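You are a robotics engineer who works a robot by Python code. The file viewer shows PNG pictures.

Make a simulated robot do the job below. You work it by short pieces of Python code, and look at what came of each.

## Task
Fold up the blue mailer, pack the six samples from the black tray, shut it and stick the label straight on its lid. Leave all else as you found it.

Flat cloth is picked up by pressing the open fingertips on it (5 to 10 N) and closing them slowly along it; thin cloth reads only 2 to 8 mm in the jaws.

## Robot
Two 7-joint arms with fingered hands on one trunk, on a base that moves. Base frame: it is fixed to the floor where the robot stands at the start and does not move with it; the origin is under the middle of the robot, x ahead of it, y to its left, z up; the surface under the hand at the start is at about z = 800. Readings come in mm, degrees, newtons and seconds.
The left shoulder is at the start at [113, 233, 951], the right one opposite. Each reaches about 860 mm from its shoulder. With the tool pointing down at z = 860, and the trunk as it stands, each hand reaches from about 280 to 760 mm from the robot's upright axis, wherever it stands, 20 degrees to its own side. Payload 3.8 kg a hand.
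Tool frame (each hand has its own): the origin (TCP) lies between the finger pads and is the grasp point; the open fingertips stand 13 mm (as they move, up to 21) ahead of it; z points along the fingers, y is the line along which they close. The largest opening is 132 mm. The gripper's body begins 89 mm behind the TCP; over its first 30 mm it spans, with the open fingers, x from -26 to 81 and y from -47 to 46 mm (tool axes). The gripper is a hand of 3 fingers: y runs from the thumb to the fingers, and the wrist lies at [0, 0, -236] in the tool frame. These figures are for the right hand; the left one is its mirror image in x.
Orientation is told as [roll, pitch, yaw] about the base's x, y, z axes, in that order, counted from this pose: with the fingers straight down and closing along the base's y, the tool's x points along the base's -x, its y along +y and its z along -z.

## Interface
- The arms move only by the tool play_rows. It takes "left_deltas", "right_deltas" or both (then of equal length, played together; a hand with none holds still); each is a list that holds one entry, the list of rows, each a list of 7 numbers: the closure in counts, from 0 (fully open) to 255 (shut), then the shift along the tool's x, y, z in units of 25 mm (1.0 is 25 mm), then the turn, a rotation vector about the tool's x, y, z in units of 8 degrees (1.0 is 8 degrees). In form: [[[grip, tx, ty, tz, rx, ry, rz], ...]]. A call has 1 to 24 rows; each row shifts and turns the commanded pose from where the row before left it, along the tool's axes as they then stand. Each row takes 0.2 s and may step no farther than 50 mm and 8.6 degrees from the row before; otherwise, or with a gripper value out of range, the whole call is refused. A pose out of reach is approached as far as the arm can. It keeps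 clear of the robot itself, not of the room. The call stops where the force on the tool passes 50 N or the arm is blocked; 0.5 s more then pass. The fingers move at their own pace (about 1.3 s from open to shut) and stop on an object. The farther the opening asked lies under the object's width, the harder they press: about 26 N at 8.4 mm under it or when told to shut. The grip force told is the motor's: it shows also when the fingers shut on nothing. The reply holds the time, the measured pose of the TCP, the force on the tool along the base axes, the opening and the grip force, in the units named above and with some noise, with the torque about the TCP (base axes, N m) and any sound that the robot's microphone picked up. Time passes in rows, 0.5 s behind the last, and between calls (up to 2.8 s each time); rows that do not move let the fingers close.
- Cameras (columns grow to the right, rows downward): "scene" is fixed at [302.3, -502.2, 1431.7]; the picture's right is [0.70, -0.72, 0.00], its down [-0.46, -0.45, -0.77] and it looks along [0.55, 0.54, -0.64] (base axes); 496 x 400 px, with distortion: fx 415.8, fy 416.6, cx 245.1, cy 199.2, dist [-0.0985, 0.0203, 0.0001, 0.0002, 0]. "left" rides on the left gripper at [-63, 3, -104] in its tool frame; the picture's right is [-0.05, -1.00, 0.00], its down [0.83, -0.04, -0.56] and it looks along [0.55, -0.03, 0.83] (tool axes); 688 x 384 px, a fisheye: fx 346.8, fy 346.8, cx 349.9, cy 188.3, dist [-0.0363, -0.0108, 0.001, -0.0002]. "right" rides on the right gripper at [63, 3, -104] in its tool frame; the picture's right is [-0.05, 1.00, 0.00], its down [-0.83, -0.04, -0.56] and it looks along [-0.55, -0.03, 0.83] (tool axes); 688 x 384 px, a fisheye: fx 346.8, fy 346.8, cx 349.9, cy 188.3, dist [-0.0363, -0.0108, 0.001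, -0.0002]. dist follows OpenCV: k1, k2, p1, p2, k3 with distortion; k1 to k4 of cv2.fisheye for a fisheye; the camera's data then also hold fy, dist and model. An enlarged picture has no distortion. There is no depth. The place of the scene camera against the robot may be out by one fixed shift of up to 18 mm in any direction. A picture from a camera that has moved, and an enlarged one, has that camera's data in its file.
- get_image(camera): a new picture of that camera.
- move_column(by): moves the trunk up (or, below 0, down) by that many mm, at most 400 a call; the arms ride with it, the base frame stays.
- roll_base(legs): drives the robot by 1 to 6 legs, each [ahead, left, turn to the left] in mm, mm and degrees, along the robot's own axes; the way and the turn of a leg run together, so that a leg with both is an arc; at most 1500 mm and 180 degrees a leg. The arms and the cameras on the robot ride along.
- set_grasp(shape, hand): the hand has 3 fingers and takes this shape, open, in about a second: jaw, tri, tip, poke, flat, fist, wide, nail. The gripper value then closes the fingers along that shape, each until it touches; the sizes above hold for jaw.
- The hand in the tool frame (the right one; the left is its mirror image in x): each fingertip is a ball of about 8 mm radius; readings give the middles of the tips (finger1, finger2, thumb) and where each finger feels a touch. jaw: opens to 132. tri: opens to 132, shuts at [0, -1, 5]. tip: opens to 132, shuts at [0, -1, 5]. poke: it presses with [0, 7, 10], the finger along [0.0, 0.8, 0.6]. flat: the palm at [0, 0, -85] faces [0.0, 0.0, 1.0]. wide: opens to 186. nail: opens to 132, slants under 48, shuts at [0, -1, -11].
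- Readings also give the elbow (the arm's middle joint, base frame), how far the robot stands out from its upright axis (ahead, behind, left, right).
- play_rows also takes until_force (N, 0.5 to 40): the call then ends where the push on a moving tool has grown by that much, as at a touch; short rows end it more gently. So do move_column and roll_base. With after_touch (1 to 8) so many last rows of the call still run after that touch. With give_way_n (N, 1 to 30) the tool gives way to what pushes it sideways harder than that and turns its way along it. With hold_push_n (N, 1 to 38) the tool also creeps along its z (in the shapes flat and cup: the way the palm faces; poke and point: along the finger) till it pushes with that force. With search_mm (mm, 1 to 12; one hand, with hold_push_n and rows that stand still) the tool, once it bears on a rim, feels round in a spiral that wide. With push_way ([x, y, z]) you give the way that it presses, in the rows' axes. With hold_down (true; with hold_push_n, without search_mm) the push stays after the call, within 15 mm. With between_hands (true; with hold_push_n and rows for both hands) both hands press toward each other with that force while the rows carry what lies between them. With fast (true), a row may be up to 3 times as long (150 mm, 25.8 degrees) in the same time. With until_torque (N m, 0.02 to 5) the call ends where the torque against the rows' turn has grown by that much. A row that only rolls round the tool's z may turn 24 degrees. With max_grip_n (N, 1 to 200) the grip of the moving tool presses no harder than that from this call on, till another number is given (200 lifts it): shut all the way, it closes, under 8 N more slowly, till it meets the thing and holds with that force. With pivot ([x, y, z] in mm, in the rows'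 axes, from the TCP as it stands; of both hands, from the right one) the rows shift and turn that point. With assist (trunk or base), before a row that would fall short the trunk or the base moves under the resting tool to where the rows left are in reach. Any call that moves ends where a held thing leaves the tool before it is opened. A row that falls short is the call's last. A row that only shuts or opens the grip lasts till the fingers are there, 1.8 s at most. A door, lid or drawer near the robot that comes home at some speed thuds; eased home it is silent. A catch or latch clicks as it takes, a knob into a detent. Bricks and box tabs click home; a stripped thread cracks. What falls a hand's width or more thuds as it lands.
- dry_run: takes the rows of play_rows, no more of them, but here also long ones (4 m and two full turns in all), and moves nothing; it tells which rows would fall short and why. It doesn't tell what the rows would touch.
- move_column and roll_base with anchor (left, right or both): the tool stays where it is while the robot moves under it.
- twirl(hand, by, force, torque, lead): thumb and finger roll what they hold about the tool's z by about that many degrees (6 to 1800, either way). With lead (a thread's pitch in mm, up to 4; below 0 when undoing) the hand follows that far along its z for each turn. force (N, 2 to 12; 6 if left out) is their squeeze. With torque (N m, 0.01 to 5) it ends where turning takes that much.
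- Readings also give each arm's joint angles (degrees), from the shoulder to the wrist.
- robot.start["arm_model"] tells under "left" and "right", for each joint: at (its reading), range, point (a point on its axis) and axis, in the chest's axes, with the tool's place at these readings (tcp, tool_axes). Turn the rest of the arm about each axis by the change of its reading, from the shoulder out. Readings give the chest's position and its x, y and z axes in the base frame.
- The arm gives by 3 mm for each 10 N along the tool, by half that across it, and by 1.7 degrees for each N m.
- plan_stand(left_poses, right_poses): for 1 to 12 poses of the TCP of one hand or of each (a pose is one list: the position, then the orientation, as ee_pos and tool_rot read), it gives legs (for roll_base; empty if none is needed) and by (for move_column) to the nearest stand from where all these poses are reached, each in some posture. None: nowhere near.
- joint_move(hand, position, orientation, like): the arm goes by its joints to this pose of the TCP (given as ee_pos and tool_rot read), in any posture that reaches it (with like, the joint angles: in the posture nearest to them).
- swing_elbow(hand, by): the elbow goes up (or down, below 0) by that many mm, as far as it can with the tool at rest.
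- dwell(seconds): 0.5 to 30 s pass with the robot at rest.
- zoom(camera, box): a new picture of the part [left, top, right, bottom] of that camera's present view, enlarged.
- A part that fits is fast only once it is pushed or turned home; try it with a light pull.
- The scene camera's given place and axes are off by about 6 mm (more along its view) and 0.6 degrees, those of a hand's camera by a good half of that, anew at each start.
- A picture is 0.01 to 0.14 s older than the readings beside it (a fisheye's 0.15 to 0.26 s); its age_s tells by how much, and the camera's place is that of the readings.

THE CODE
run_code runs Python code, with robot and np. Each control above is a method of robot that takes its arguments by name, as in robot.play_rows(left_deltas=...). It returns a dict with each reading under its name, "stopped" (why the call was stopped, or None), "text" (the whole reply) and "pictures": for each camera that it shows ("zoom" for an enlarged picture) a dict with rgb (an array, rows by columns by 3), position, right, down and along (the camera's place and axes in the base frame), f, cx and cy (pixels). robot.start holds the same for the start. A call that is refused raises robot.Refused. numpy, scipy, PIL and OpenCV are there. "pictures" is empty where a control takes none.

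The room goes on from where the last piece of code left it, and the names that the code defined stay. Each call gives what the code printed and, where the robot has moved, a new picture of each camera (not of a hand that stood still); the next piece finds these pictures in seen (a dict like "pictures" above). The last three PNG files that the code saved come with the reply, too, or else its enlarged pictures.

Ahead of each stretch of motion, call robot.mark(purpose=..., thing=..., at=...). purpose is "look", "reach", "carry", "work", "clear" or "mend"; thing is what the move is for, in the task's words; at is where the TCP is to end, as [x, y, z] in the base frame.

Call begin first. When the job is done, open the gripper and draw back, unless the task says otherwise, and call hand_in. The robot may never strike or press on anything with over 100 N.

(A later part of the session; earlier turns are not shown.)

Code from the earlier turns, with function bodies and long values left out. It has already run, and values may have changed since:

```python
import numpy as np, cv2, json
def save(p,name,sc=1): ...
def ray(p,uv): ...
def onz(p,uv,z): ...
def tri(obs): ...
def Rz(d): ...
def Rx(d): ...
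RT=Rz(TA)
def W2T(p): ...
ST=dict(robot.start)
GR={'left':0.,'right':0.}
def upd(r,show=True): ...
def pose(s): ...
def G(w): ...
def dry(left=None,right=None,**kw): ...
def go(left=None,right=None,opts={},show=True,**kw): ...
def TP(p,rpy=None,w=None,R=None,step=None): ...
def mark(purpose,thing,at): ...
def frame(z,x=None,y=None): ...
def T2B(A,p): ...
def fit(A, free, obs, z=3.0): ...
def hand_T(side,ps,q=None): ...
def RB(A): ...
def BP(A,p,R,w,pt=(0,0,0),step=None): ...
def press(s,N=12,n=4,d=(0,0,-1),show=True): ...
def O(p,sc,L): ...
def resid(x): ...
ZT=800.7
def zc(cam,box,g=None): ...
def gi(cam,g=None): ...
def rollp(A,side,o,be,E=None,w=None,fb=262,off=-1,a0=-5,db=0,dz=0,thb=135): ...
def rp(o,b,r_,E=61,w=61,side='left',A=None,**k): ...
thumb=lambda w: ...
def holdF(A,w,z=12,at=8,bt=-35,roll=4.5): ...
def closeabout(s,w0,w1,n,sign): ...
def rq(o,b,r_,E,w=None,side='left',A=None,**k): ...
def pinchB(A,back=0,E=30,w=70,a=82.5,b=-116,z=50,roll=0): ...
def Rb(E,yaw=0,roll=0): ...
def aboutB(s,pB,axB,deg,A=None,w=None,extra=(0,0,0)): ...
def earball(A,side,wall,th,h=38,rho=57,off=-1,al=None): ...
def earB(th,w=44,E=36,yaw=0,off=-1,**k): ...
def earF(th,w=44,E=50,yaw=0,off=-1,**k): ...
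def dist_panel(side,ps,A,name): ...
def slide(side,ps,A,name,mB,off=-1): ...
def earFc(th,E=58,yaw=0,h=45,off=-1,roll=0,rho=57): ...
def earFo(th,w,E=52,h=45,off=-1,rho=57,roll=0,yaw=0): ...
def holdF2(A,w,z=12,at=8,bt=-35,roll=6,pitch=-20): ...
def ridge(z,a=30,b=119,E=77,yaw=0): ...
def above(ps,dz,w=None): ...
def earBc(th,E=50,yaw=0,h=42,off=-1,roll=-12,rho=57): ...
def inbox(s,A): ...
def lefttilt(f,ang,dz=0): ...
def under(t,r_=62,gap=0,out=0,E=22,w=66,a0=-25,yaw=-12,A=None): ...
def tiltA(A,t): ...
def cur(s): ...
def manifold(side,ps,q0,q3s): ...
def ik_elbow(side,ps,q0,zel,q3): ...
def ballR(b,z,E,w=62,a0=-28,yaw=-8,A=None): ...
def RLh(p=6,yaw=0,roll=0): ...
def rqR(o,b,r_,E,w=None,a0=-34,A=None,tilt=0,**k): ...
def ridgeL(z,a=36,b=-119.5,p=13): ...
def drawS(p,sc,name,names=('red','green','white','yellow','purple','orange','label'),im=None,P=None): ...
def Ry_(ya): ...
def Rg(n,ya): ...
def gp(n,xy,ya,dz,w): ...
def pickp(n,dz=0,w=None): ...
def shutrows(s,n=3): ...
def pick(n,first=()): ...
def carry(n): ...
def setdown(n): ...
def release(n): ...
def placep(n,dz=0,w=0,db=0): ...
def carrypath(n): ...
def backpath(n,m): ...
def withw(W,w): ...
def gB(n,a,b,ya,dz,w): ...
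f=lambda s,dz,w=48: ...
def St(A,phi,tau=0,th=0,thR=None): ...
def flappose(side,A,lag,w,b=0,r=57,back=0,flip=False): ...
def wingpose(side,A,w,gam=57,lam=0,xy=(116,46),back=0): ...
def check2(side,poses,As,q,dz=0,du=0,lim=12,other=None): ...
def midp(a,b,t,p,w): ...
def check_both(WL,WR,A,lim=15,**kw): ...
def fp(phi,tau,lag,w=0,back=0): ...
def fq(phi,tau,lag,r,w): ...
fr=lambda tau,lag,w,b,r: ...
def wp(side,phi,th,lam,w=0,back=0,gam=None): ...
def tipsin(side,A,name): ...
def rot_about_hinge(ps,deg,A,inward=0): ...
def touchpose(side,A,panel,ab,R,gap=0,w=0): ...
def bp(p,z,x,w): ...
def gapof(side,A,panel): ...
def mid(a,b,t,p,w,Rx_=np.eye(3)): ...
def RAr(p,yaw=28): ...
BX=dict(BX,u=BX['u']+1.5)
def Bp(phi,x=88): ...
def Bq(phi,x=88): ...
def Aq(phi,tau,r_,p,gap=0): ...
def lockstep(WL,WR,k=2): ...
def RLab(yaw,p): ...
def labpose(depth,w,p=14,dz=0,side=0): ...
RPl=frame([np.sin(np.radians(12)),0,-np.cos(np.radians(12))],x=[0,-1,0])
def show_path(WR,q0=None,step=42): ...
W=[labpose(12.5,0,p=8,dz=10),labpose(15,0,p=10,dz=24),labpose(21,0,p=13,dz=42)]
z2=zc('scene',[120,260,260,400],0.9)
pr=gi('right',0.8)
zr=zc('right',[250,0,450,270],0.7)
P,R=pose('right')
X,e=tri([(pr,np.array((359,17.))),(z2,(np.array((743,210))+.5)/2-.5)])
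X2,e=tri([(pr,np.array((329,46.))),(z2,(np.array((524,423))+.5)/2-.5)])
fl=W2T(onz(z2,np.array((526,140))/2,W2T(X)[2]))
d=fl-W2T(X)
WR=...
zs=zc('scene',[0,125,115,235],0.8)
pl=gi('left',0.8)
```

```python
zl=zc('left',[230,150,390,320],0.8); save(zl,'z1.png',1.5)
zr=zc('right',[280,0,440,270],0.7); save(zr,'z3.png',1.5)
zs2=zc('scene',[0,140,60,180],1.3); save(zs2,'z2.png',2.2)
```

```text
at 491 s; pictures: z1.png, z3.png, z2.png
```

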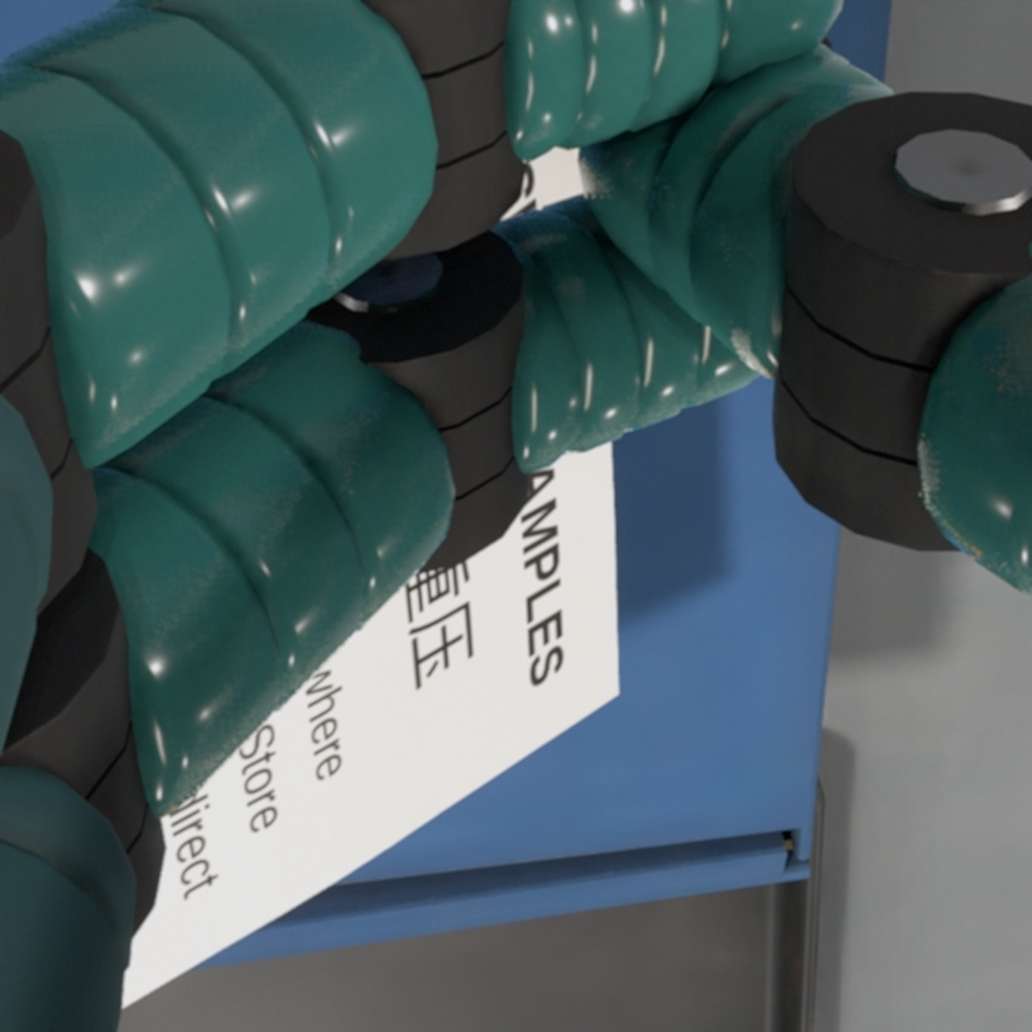

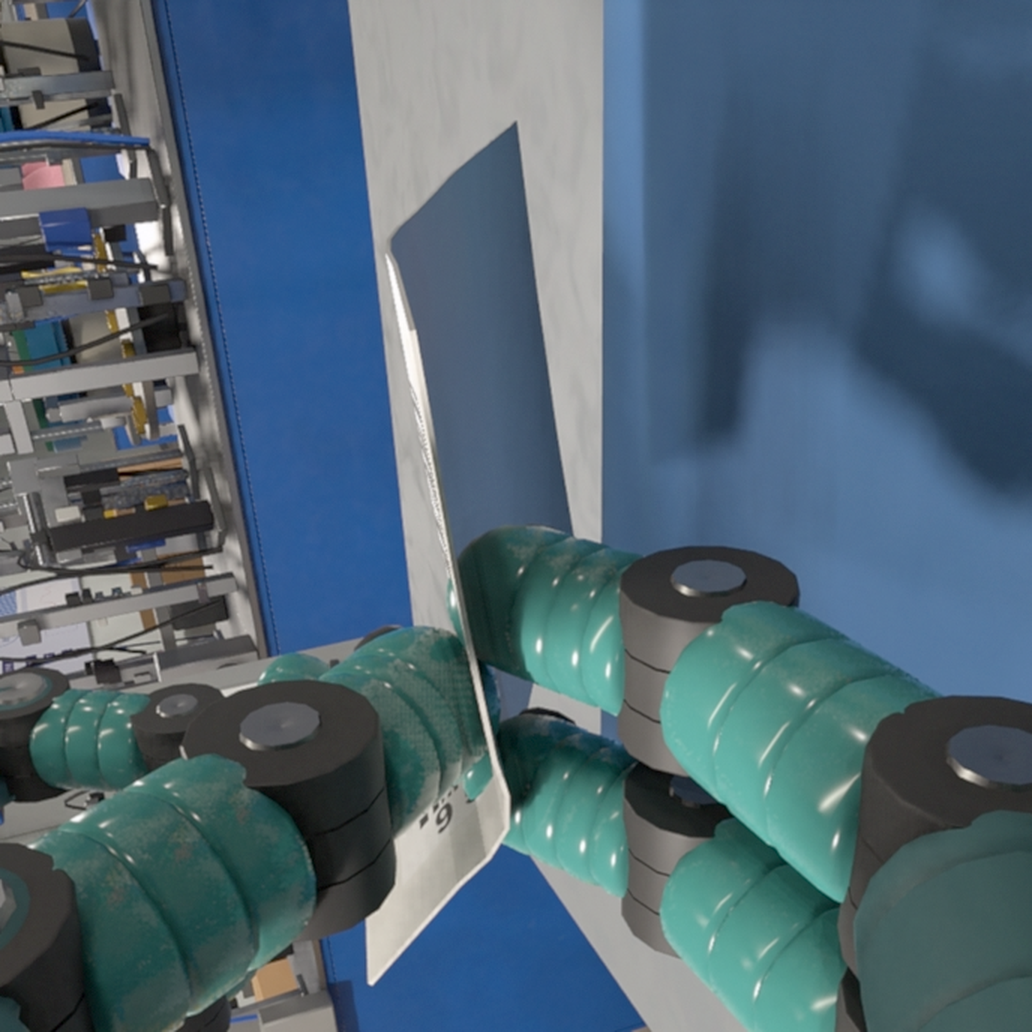

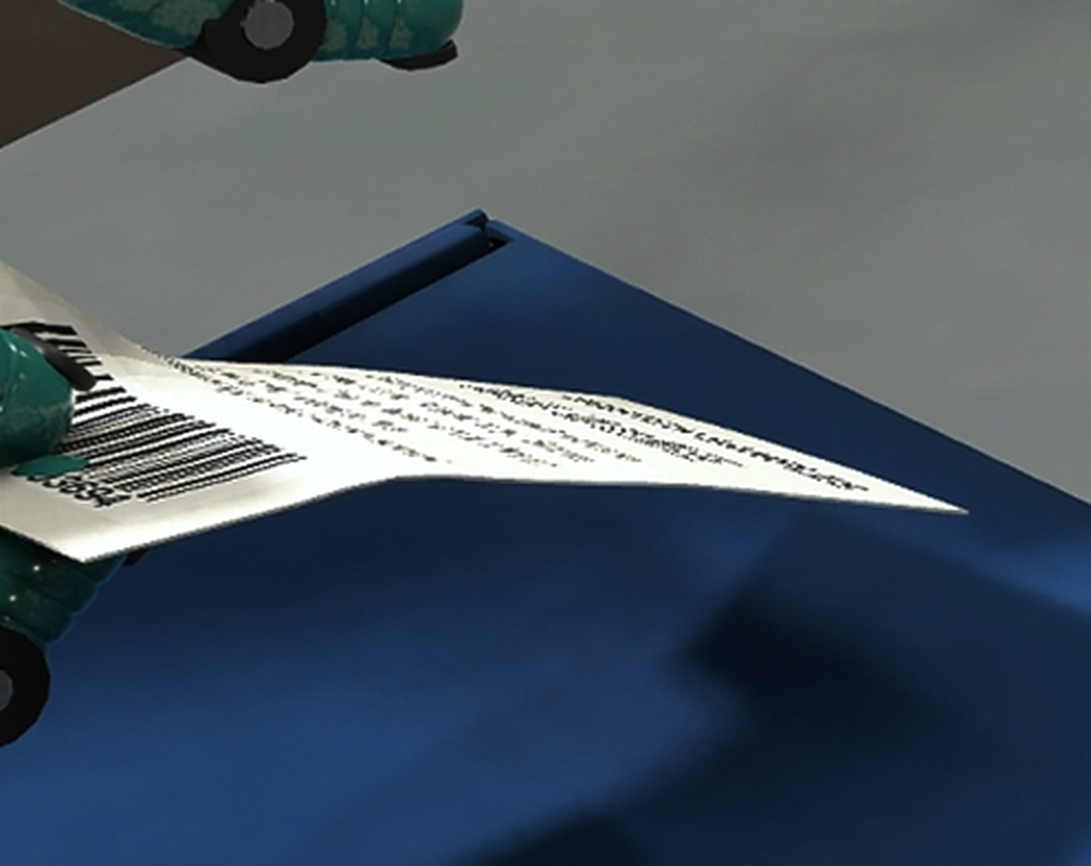

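```python
px=lambda q,s:(np.array(q,float)+.5)/s-.5
FR,e=tri([(zl,px((619,695),1.5)),(zr,px((517,121),1.5)),(zs2,px((968,512),2.2))]); print('FR',T2B(BX,W2T(FR)).round(1),np.round(e,1))
NR,e=tri([(zr,px((413,331),1.5)),(zs2,px((82,560),2.2))]); print('NR',T2B(BX,W2T(NR)).round(1),np.round(e,1))
pn=lambda p,a,b,s:(lambda n:n/np.linalg.norm(n))(np.cross(ray(p,px(a,s)),ray(p,px(b,s))))
N=np.array([pn(zl,(619,695),(611,445),1.5),pn(zr,(517,121),(571,530),1.5),pn(zs2,(968,512),(612,396),2.2)])
u_,s_,vt=np.linalg.svd(N); d=RB(BX).T@RT.T@vt[2]; d*=np.sign(d[1]); print('far edge dir',d.round(3),s_.round(3),'yaw',np.degrees(np.arctan2(-d[0],d[1])).round(1))
zt=ZT+81
for nm,p,qs,s in (('back L',pl,[(770,10),(750,220)],2),('back Lz',zl,[(838,550),(810,860)],1.5),('right',zl,[(780,832),(340,884)],1.5),('left',pl,[(200,45),(380,6)],2),('front',pl,[(195,50),(280,440)],2),('back S',zs,[(312,184),(826,427)],2.2),('right S',zs,[(806,428),(620,548)],2.2),('left S',zs,[(310,190),(210,245)],2.2)):
    Q=np.array([T2B(BX,W2T(onz(p,px(q,s),zt))) for q in qs]); dd=Q[1]-Q[0]; print(nm,Q[:,:2].round(1).tolist(),((np.degrees(np.arctan2(dd[1],dd[0]))+45)%90-45).round(1))
print(T2B(BX,W2T(pose('right')[0])).round(1))
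```

```text
FR [ 46.9 -44.5 107.6] [3.3 4.6 2.9]
NR [-49.2 -36.9 153.1] [1.4 1.4]
far edge dir [-0.018  0.994 -0.107] [1.571 0.729 0.005] yaw 1.0
back L [[79.8, 111.7], [78.9, 50.5]] -0.8
back Lz [[79.6, -56.4], [79.9, -120.6]] 0.3
right [[74.9, -113.0], [10.9, -110.2]] -2.5
left [[-74.7, 116.6], [-20.4, 116.4]] -0.2
front [[-76.6, 115.6], [-77.2, -14.7]] -0.3
back S [[82.4, 111.0], [81.7, -124.5]] -0.2
right S [[78.2, -120.2], [13.5, -121.4]] 1.1
left S [[79.9, 108.4], [43.8, 105.8]] 4.1
[-43.9   0.6 149.8]
at 491 s; pictures: none, as the robot has not moved
```

```python
def RL2(p,roll): return Rx(roll)@RLab(-0.3,p)
W=[BP(BX,(-37,0.8,139),RL2(21,3),0),BP(BX,(-33,1.0,127),RL2(21,5),0),BP(BX,(-37,1.0,118),RL2(22,4),0),BP(BX,(-42,1.0,110),RL2(24,3),0)]
check2('right',W,St(BX,0,90,88),ST['right_joint angles'],lim=16); dry(None,W,step=8)
mark('carry','label',W[-1][0])
r=go(right=W,step=7,opts=dict(until_force=5))
zs=zc('scene',[0,125,115,235],0.9); save(zs,'z2.png',2.2)
zl=zc('left',[200,120,400,320],0.8); save(zl,'z1.png',1.5)
```

```text
0 [-37.   1. 139.]  [107, 35, -70, 121, 14, -110, -85] d 359 []
1 [-33.   1. 127.]  [106, 35, -70, 120, 13, -108, -83] d 361 []
2 [-37.   1. 118.]  [105, 35, -71, 120, 13, -109, -83] d 361 ['F/f+ 11', 'lid/f+ 13', 'tuck/f+ 14']
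3 [-42.   1. 110.]  [105, 34, -71, 120, 15, -109, -84] d 360 ['F/f+ 7', 'lid/f+ 8', 'tuck/f+ 10']
dry 7 rows: every row is in reach
right fingertips at the last pose, as now bent (base frame): [[444.0, 336.0, 904.0], [439.0, 360.0, 905.0], [445.0, 348.0, 916.0]]
t 493.6 stopped: None
  > right_touch: [[9.9, -1.8, 4.0], [-6.8, 0.6, 4.5], [1.6, -1.4, 3.7]]
  > right joints allow a turn about the tool's z of: [240.0, -150.0]
  L T [598.9 285.9 961.1] rpyT [-12.3   0.1  87.9] F_T [-0.3 -0.4  0.2] w 0.0 gf 25.6 q [140, 44, -95, 66, 106, -82, -132]
  R T [508.9 234.7 911.1] rpyT [-65.6  -3.2  87.9] F_T [-0.3  0.3  0.5] w 0.1 gf 7.1 q [105, 34, -70, 120, 15, -109, -84]
at 494 s; pictures: scene, right, z2.png, z1.png
```

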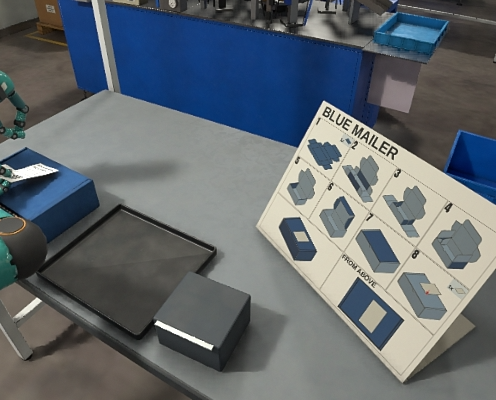

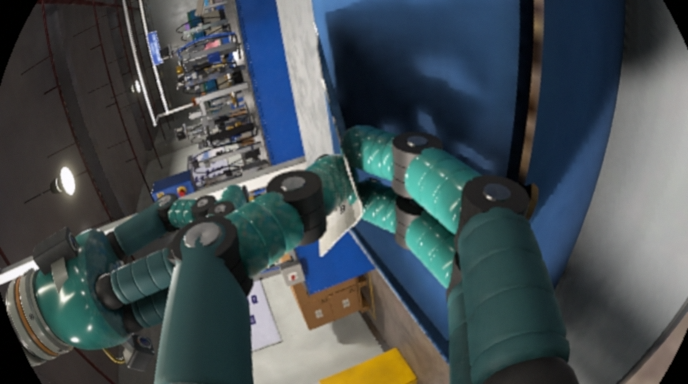

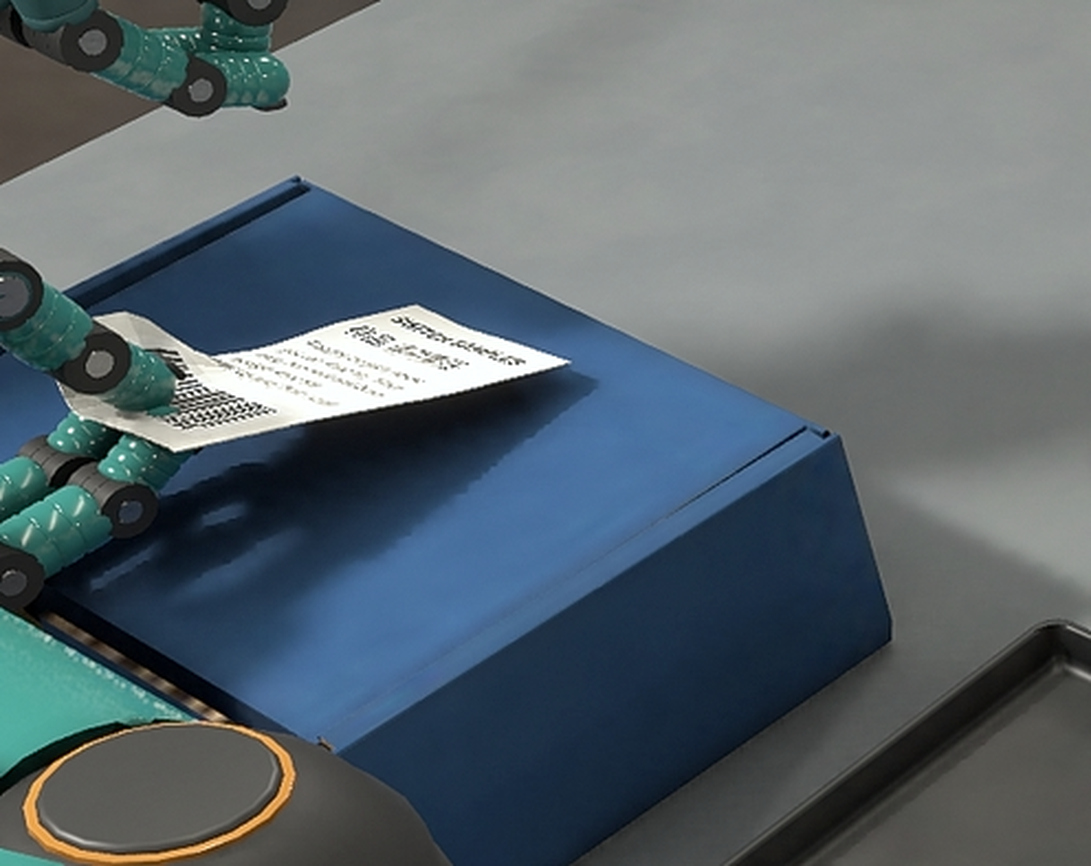

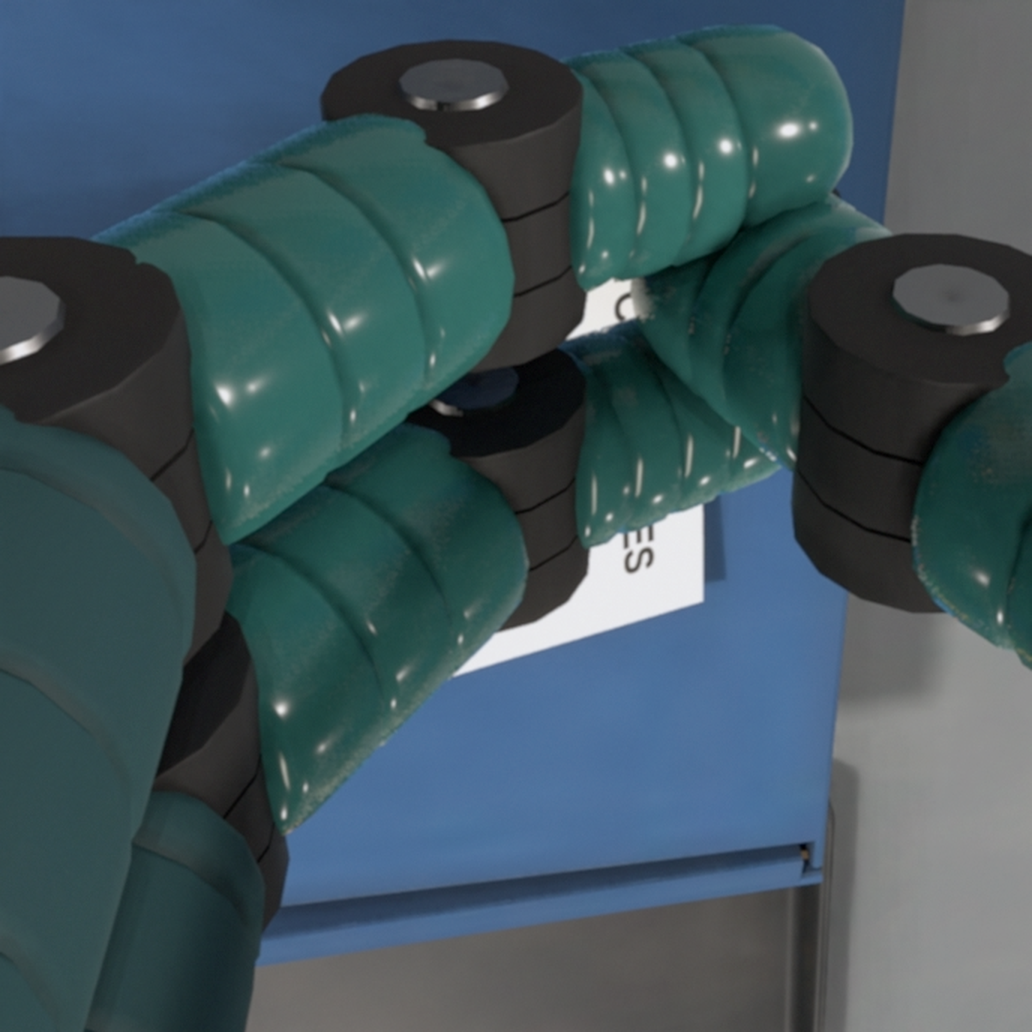

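```python
FR,e=tri([(zl,px((703,602),1.5)),(zs,px((571,362),2.2))]); print('FR',T2B(BX,W2T(FR)).round(1),np.round(e,1))
BRc,e=tri([(zl,px((822,882),1.5)),(zs,px((840,436),2.2))]); print('box corner',T2B(BX,W2T(BRc)).round(1),np.round(e,1))
for z in (82,85,88):
    print(z,'FL',T2B(BX,W2T(onz(zs,px((415,305),2.2),ZT+z))).round(1),'FR s',T2B(BX,W2T(onz(zs,px((571,362),2.2),ZT+z))).round(1),'FR l',T2B(BX,W2T(onz(zl,px((703,602),1.5),ZT+z))).round(1))
N=np.array([pn(zl,(703,602),(703,506),1.5),pn(zs,(571,362),(415,305),2.2)]); d=RB(BX).T@RT.T@np.cross(*N); d/=np.linalg.norm(d)*np.sign(d[1]); print(d.round(3))
N=np.array([pn(zl,(703,602),(455,675),1.5),pn(zs,(571,362),(380,410),2.2)]); d=RB(BX).T@RT.T@np.cross(*N); d/=np.linalg.norm(d)*np.sign(d[0]); print(d.round(3))
print('NR',[T2B(BX,W2T(onz(zs,px((172,452),2.2),ZT+z))).round(1).tolist() for z in (106,110,114)])
```

```text
FR [ 56.8 -46.2  86.6] [1.7 1.7]
box corner [  81.8 -128.5   78.5] [0.8 0.8]
82 FL [56.4 24.  82. ] FR s [ 62.4 -39.1  82. ] FR l [ 56.1 -49.6  82. ]
85 FL [54.1 19.4 85. ] FR s [ 60.1 -43.4  85. ] FR l [ 55.5 -46.7  85. ]
88 FL [51.8 14.7 88. ] FR s [ 57.8 -47.7  88. ] FR l [ 54.9 -43.9  88. ]
[-0.005  0.995 -0.098]
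[ 0.962 -0.038 -0.271]
NR [[-41.4, -19.5, 106.0], [-43.8, -25.6, 110.0], [-46.3, -31.7, 114.0]]
at 494 s; pictures: none, as the robot has not moved
```

```python
A=St(BX,0,90,88)
def Lp(a,b,z): return BP(BX,(a,b,z),RPl,0,pt=(0,1,3))
W=[Lp(46,18,128),Lp(45,-6,103)]
check2('left',W+[Lp(45,-6,89)],A,ST['left_joint angles'],lim=14,other=hand_T('right',cur('right'),ST['right_joint angles']))
mark('work','label',Lp(45,-6,89)[0])
go(left=W,step=28,show=False)
r=go(left=[Lp(45,-6,80)],step=4,ease=False,opts=dict(until_force=5))
print(T2B(BX,W2T(pose('left')[0])).round(1))
zs=zc('scene',[0,125,115,235],0.9); save(zs,'z2.png',2.2)
```

```text
0 [ 46.  18. 131.]  [138, 38, -95, 63, 106, -80, -129] d 560 []
1 [ 45.  -6. 106.]  [137, 34, -96, 62, 105, -78, -127] d 563 []
2 [45. -6. 92.]  [136, 34, -96, 62, 104, -77, -127] d 561 ['lid/f+ 14']
t 496.8 stopped: stopped in row 6 (left hand): the force on the tool changed by as much as was asked; the commanded pose now lies on the row's line, as far along as the tool got
  > right_touch: [[11.8, -0.8, 4.8], [-7.3, 0.4, 4.4], [-0.2, -1.1, 4.0]]
  > left joints allow a turn about the tool's z of: [40.0, -310.0]
  > stopped in row 6 (left hand): the force on the tool changed by as much as was asked; the commanded pose now lies on the row's line, as far along as the tool got
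  L T [594.9 225.  890.9] rpyT [-12.1   0.2  87.8] F_T [0.  0.2 1.8] w 0.0 gf 26.4 q [135, 35, -96, 63, 104, -76, -126]
  R T [508.1 233.8 910.3] rpyT [-65.6  -3.2  87.9] F_T [ 0.6 -0.6 -0.3] w 0.1 gf 7.4 q [105, 34, -70, 121, 15, -109, -84]
[44.6 -6.2 90.2]
at 497 s; pictures: scene, left, z2.png
```

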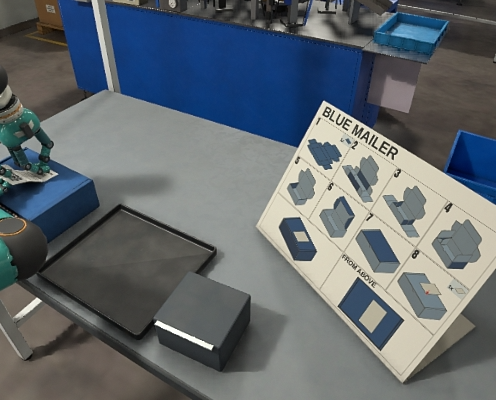

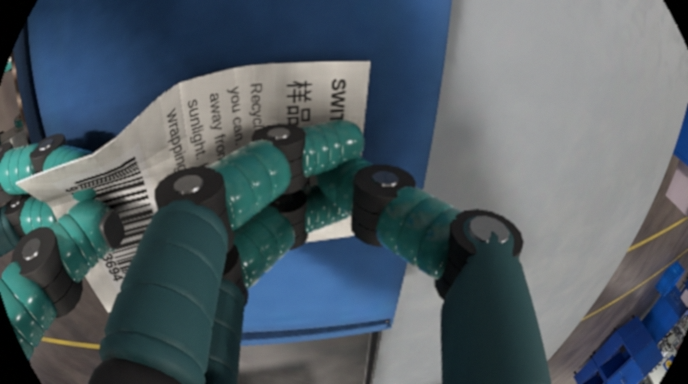

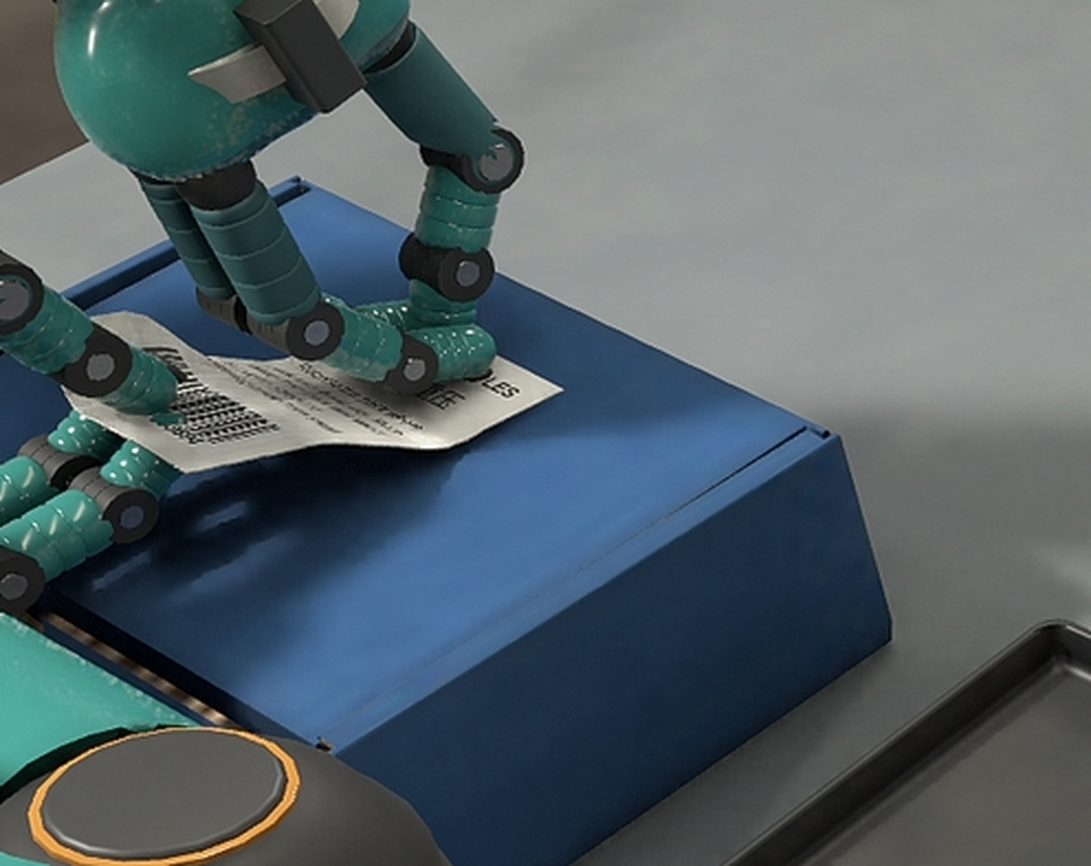

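```python
W=[BP(BX,(-56,1,109),RL2(24,3),16),BP(BX,(-76,-3,110),RL2(25,2),16)]
check2('right',W,A,ST['right_joint angles'],lim=14); dry(None,W,step=14)
mark('clear','label',W[-1][0])
upd(robot.play_rows(right_deltas=[[[G(16),0,0,0,0,0,0]]]),False); GR['right']=G(16); print(ST['right_gripper_width'])
r=go(right=W,step=12)
zs=zc('scene',[0,125,115,235],0.9); save(zs,'z2.png',2.2)
pl=gi('left',0.8); save(pl,'l.png',1.6)
```

```text
0 [-56.   1. 109.]  [105, 33, -71, 123, 15, -112, -83] d 350 ['F/f+ 8', 'lid/f+ 8', 'tuck/f+ 9']
1 [-76.  -3. 110.]  [109, 34, -74, 126, 20, -115, -78] d 336 ['F/f+ 13']
dry 4 rows: every row is in reach
right fingertips at the last pose, as now bent (base frame): [[413.0, 326.0, 904.0], [408.0, 350.0, 906.0], [413.0, 338.0, 916.0]]
18.6
t 499.8 stopped: None
  > right joints allow a turn about the tool's z of: [250.0, -150.0]
  L T [594.7 225.1 890.7] rpyT [-12.    0.2  87.8] F_T [-0.  -0.1  0.5] w 0.0 gf 25.6 q [135, 35, -96, 63, 104, -76, -126]
  R T [475.6 232.2 911. ] rpyT [-65.1  -2.2  87.6] F_T [-0.5  0.7  1.2] w 17.5 gf 0.0 q [109, 34, -74, 126, 19, -115, -78]
at 500 s; pictures: scene, right, z2.png, l.png
```

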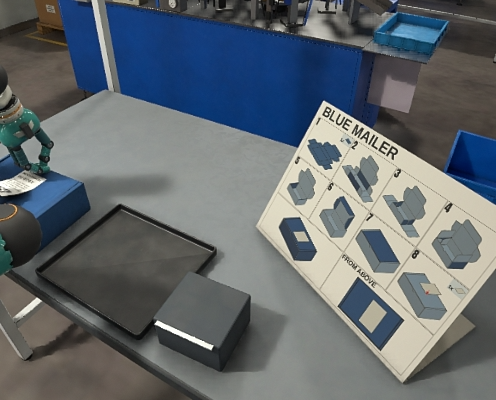

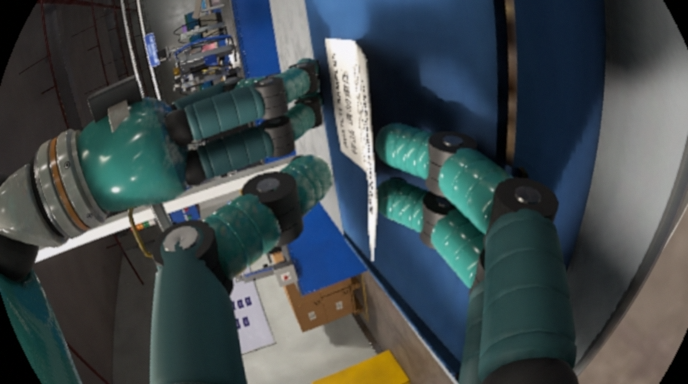

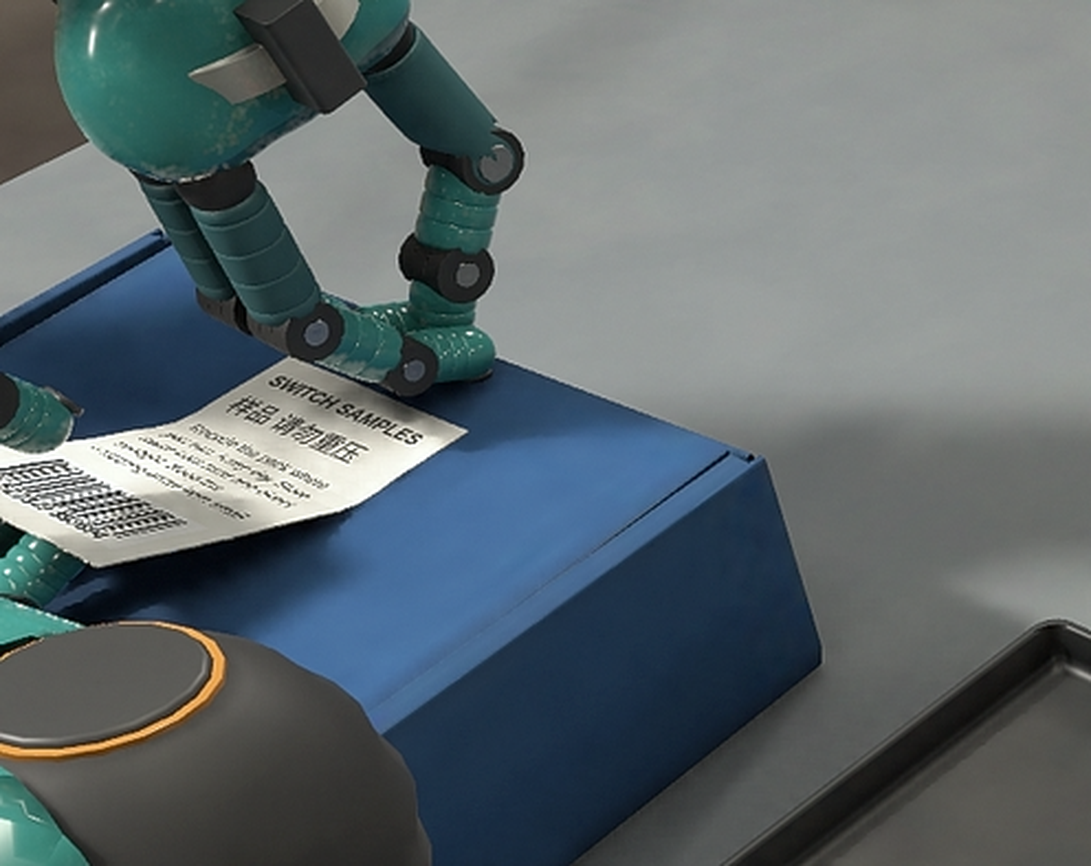

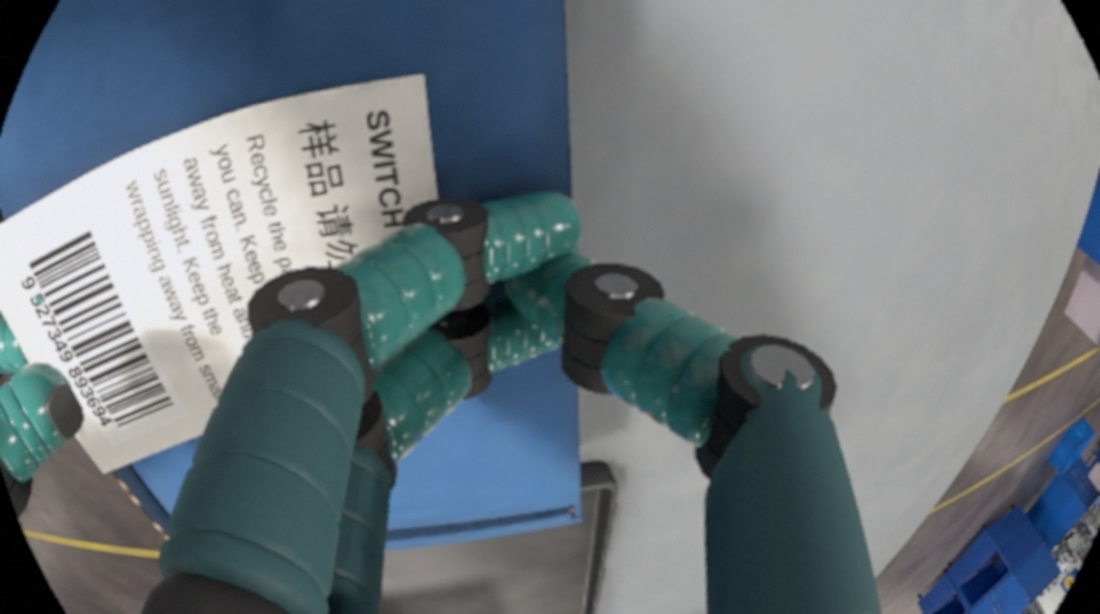

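```python
obs=O(zs,2.2,[('oR',(83,-200,0),(765,459)),('oR',(83,-124.5,0),(822,662)),('oL',(83,200,0),(157,229))])+O(pl,1.6,[('oR',(83,-200,0),(578,524))])
# same features in the earlier picture give the offsets of this set
zs0_obs=O(zs,2.2,[('oR',(83,-200,0),(840,436)),('oR',(83,-124.5,0),(891,638)),('oL',(83,200,0),(298,176))])
Aold=fit(A,['u','v','yaw'],zs0_obs); Anew=fit(A,['u','v','yaw'],obs[:3]); fit(A,['u','v','yaw'],obs)
BX0=BX; BX=dict(BX,u=BX['u']+Anew['u']-Aold['u'],v=BX['v']+Anew['v']-Aold['v'],yaw=BX['yaw']+Anew['yaw']-Aold['yaw']); print({k:round(BX[k],1) for k in ('u','v','yaw')})
A=St(BX,0,90,88)
print('FL',T2B(BX,W2T(onz(pl,px((424,74),1.6),ZT+81.5))).round(1),'edge',T2B(BX,W2T(onz(pl,px((437,195),1.6),ZT+81.5))).round(1),'side',T2B(BX,W2T(onz(pl,px((300,95),1.6),ZT+81.5))).round(1),'FR',T2B(BX,W2T(onz(zs,px((468,432),2.2),ZT+81.5))).round(1))
print('lid back',[T2B(BX,W2T(onz(pl,px(q,1.6),ZT+81))).round(1).tolist() for q in ((566,10),(572,180),(579,400))])
for s in ('left','right'): print(s,T2B(BX,W2T(pose(s)[0])).round(1))
zr=zc('right',[290,10,490,280],0.7); save(zr,'z1.png',1.5)
```

```text
{'u': 551.8, 'v': 233.4, 'yaw': -2.9} res [0.5 1.5 1.9]
{'u': 521.2, 'v': 235.1, 'yaw': 2.6} res [0.3 1.2 1.6]
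{'u': 520.2, 'v': 234.5, 'yaw': 2.3} res [1.5 2.  1.1 1.9]
{'u': 519.9, 'v': 234.5, 'yaw': 3.5}
FL [51.5 34.6 81.5] edge [50.8  8.4 81.5] side [26.1 35.2 81.5] FR [ 50.8 -48.6  81.5]
lid back [[80.1, 44.6, 81.0], [79.9, 7.4, 81.0], [79.9, -59.0, 81.0]]
left [ 74.1 -14.   90. ]
right [-44.3   0.4 110.3]
at 500 s; pictures: z1.png
```

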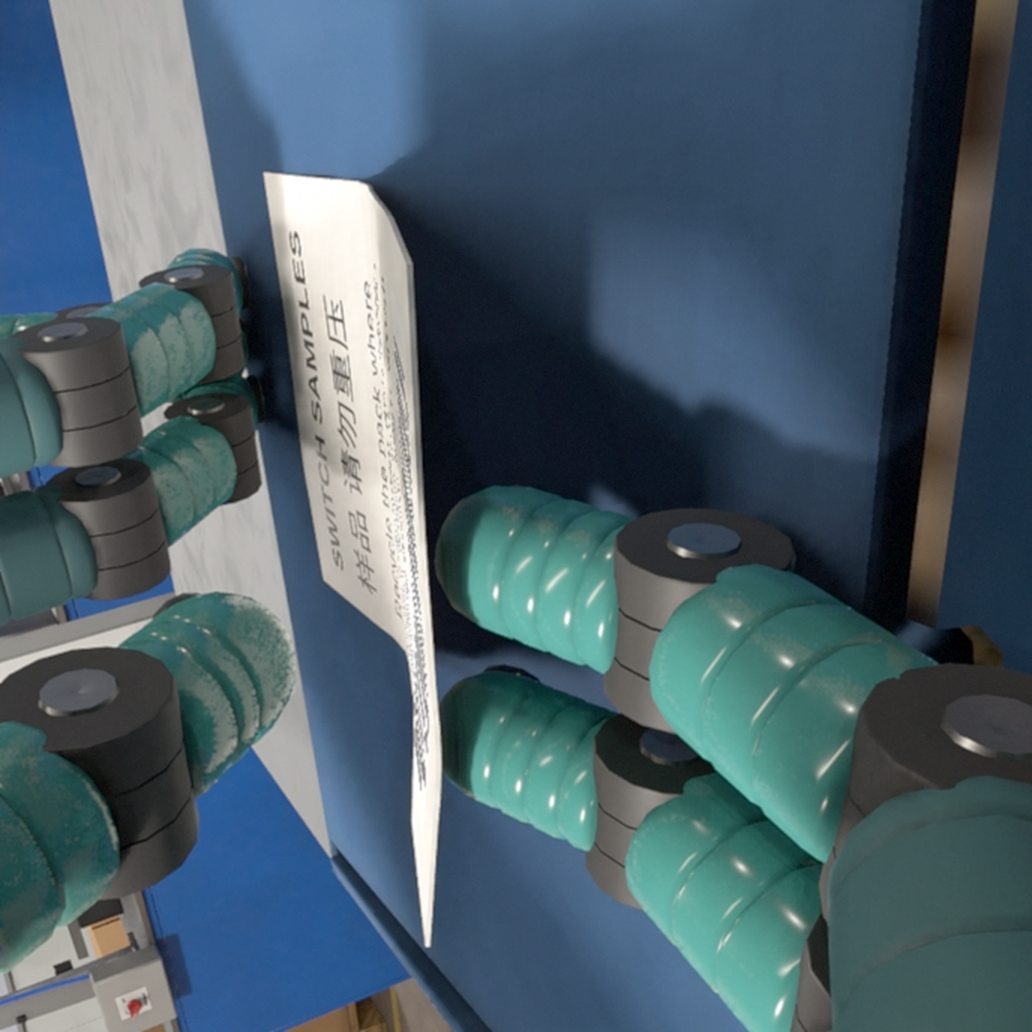

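```python
def RPt(t): return frame([np.sin(np.radians(t)),0,-np.cos(np.radians(t))],x=[0,-1,0])
def Lp(a,b,z,t=3): return BP(BX,(a,b,z),RPt(t),0,pt=(0,1,3))
W=[Lp(66,-11,97,9),Lp(48,-6,98,4),Lp(40,-4,90,3)]
check2('left',W,A,ST['left_joint angles'],lim=10,other=hand_T('right',cur('right'),ST['right_joint angles']))
mark('mend','label',W[-1][0])
go(left=W,step=14,show=False)
r=press('left',12,n=4)
print(T2B(BX,W2T(pose('left')[0])).round(1))
```

```text
0 [ 67. -11. 100.]  [136, 33, -96, 60, 107, -81, -123] d 568 []
1 [ 49.  -6. 101.]  [136, 34, -95, 59, 110, -84, -125] d 568 []
2 [41. -4. 93.]  [135, 35, -95, 62, 110, -84, -123] d 563 []
t 502.2 stopped: None
  > left_mean force: [-0.87, 0.51, 6.61]
  > right_mean force: [-0.02, -0.13, 0.21]
  > left joints allow a turn about the tool's z of: [50.0, -310.0]
  L T [559.  233.4 888.5] rpyT [-3.1  0.4 93.9] F_T [-2.1  1.6 11.8] w 0.0 gf 26.3 q [134, 36, -94, 63, 109, -84, -122]
  R T [474.  231.7 911. ] rpyT [-65.   -2.1  87.6] F_T [ 0.5 -0.  -0.4] w 16.6 gf 0.2 q [109, 34, -74, 126, 19, -115, -78]
[39.  -3.4 87.8]
at 502 s; pictures: scene, left
```

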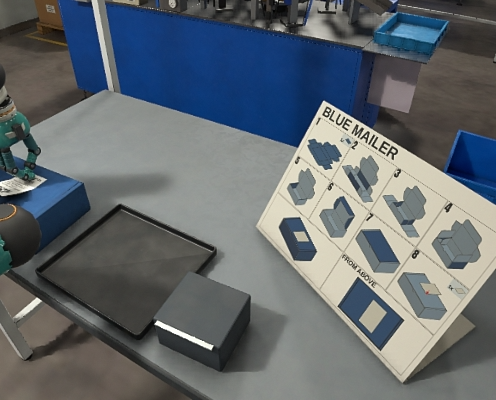

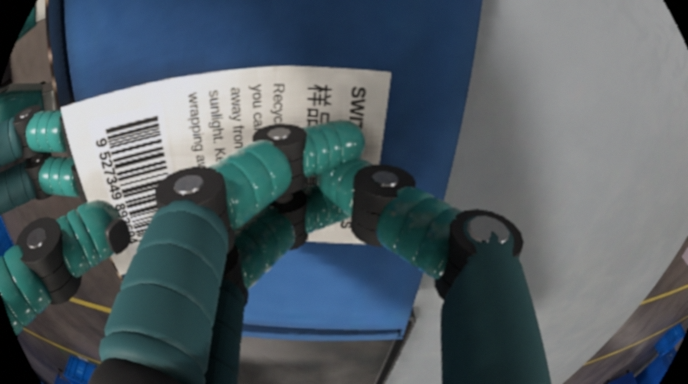

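```python
P,R=pose('right'); RBr=RB(BX).T@RT.T@R; pB=T2B(BX,W2T(P))
W=[BP(BX,pB+[-14,0,-1],Rz(2)@RBr,17),BP(BX,pB+[-32,-2,-1],Rz(6)@RBr,17)]
dry(None,W,step=5)
mark('mend','label',W[-1][0])
r=go(right=W,step=5,opts=dict(until_force=8))
zs=zc('scene',[0,125,115,235],0.9); save(zs,'z2.png',2.2)
pl=gi('left',0.8); save(pl,'l.png',1.6)
```

```text
dry 8 rows: every row is in reach
right fingertips at the last pose, as now bent (base frame): [[379.0, 314.0, 893.0], [372.0, 337.0, 894.0], [388.0, 328.0, 923.0]]
t 504.8 stopped: None
  > right joints allow a turn about the tool's z of: [250.0, -150.0]
  L T [559.3 233.3 888.5] rpyT [-3.1  0.4 93.9] F_T [-1.2  1.  12.1] w 0.0 gf 25.9 q [134, 36, -94, 63, 109, -84, -122]
  R T [444.7 228.4 910.6] rpyT [-65.3  -2.   93.5] F_T [ 0.4 -0.4  0. ] w 17.5 gf 0.1 q [110, 37, -76, 134, 20, -114, -77]
at 505 s; pictures: scene, right, z2.png, l.png
```

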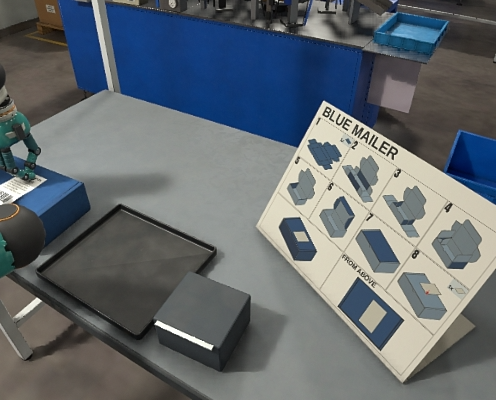

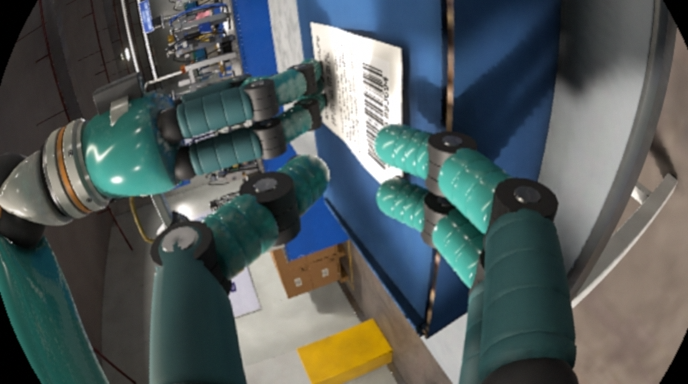

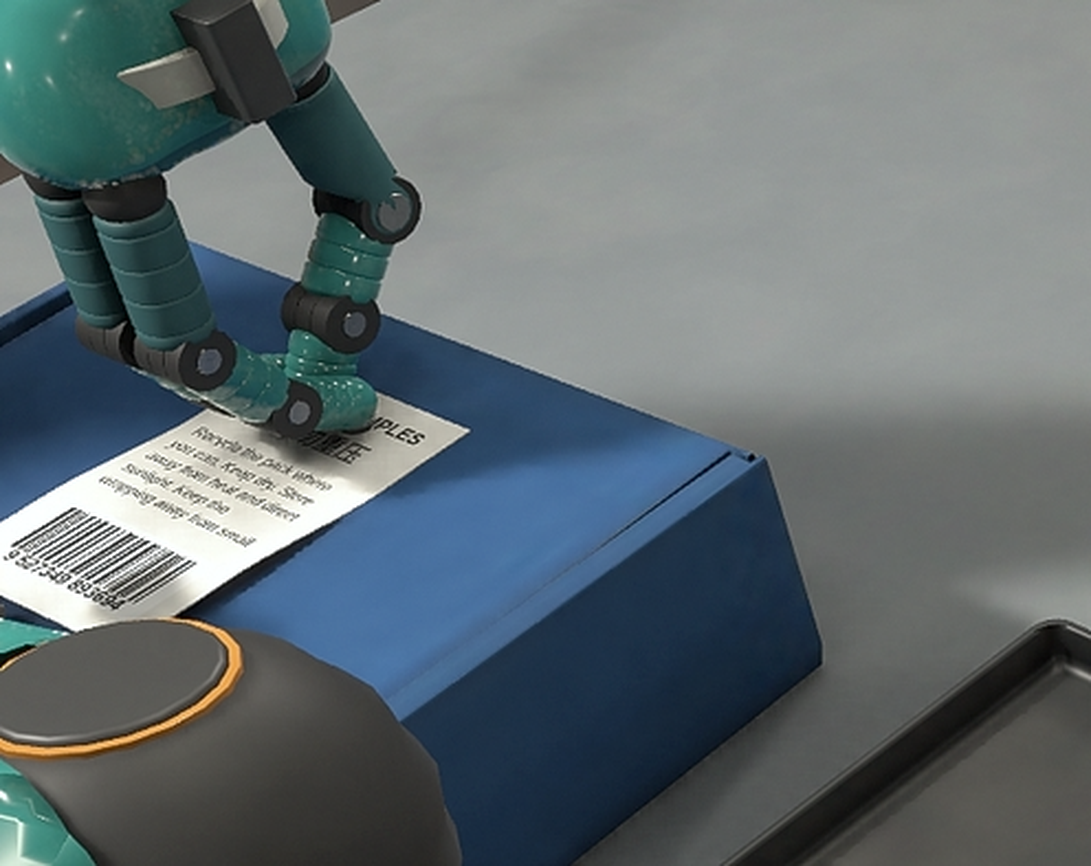

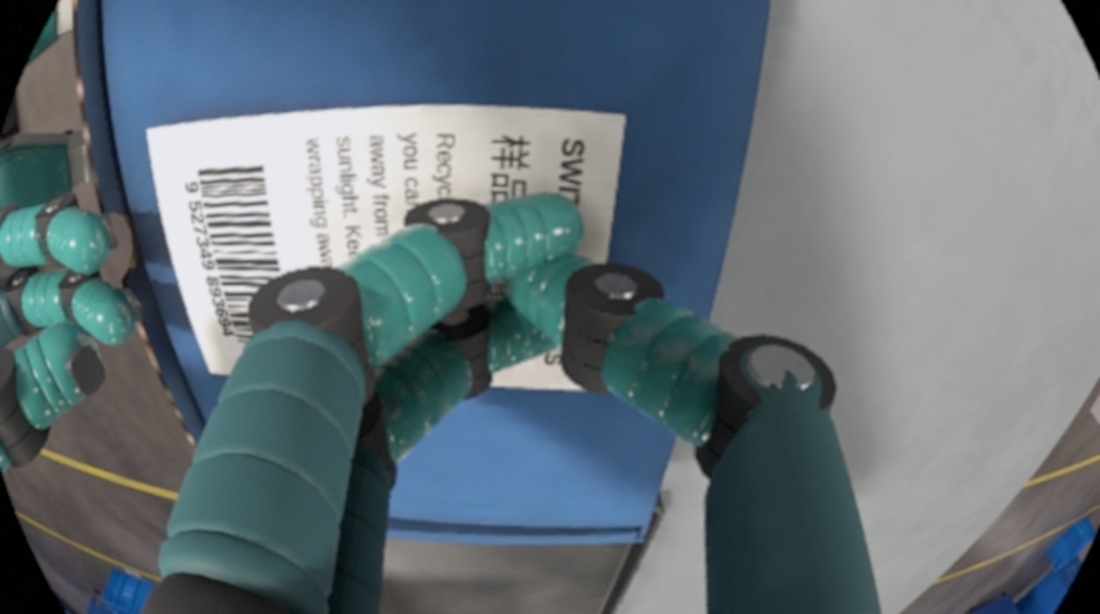

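```python
def Rp(a,b,z): return BP(BX,(a,b,z),RLab(20,48),0,pt=(0,1,3))
W=[BP(BX,(-72,-40,116),RLab(12,35),6),Rp(-48,-84,108),Rp(-42,-87,91)]
check2('right',W,A,ST['right_joint angles'],lim=10,other=hand_T('left',Lp(-52,-4,89),ST['left_joint angles'])); dry(None,W,step=25)
mark('reach','blue mailer',W[-1][0])
go(right=W,step=25,show=False)
r=press('right',8,n=4)
print(T2B(BX,W2T(pose('right')[0])).round(1))
```

```text
0 [-72. -40. 116.]  [108, 54, -67, 139, 37, -95, -90] d 272 []
1 [-49. -84. 111.]  [106, 67, -60, 131, 59, -78, -112] d 311 []
2 [-43. -87.  94.]  [104, 67, -61, 131, 56, -76, -112] d 314 ['lid/f+ 6', 'tuck/f- 8', 'sR/f+ 8', 'iR/f+ 9', 'wR/f+ 9']
dry 6 rows: every row is in reach
right fingertips at the last pose, as now bent (base frame): [[435.0, 238.0, 879.0], [420.0, 258.0, 879.0], [447.0, 263.0, 902.0]]
t 507.6 stopped: None
  > left_mean force: [-1.07, 0.32, 11.38]
  > right_mean force: [-0.41, -0.37, 4.61]
  > right_touch: [[12.4, 25.0, -3.5], [-11.8, 25.0, -3.1], -]
  > right joints allow a turn about the tool's z of: [320.0, -70.0]
  L T [559.2 233.3 888.4] rpyT [-3.2  0.4 93.8] F_T [ 0.4  0.9 12.3] w 0.0 gf 26.1 q [134, 36, -94, 63, 109, -84, -122]
  R T [481.1 144.8 888.3] rpyT [-42.   -0.2 113.6] F_T [-0.9 -0.7  8.6] w 0.1 gf 10.2 q [104, 67, -63, 130, 55, -75, -112]
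[-44.2 -87.2  87.6]
at 508 s; pictures: scene, right
```

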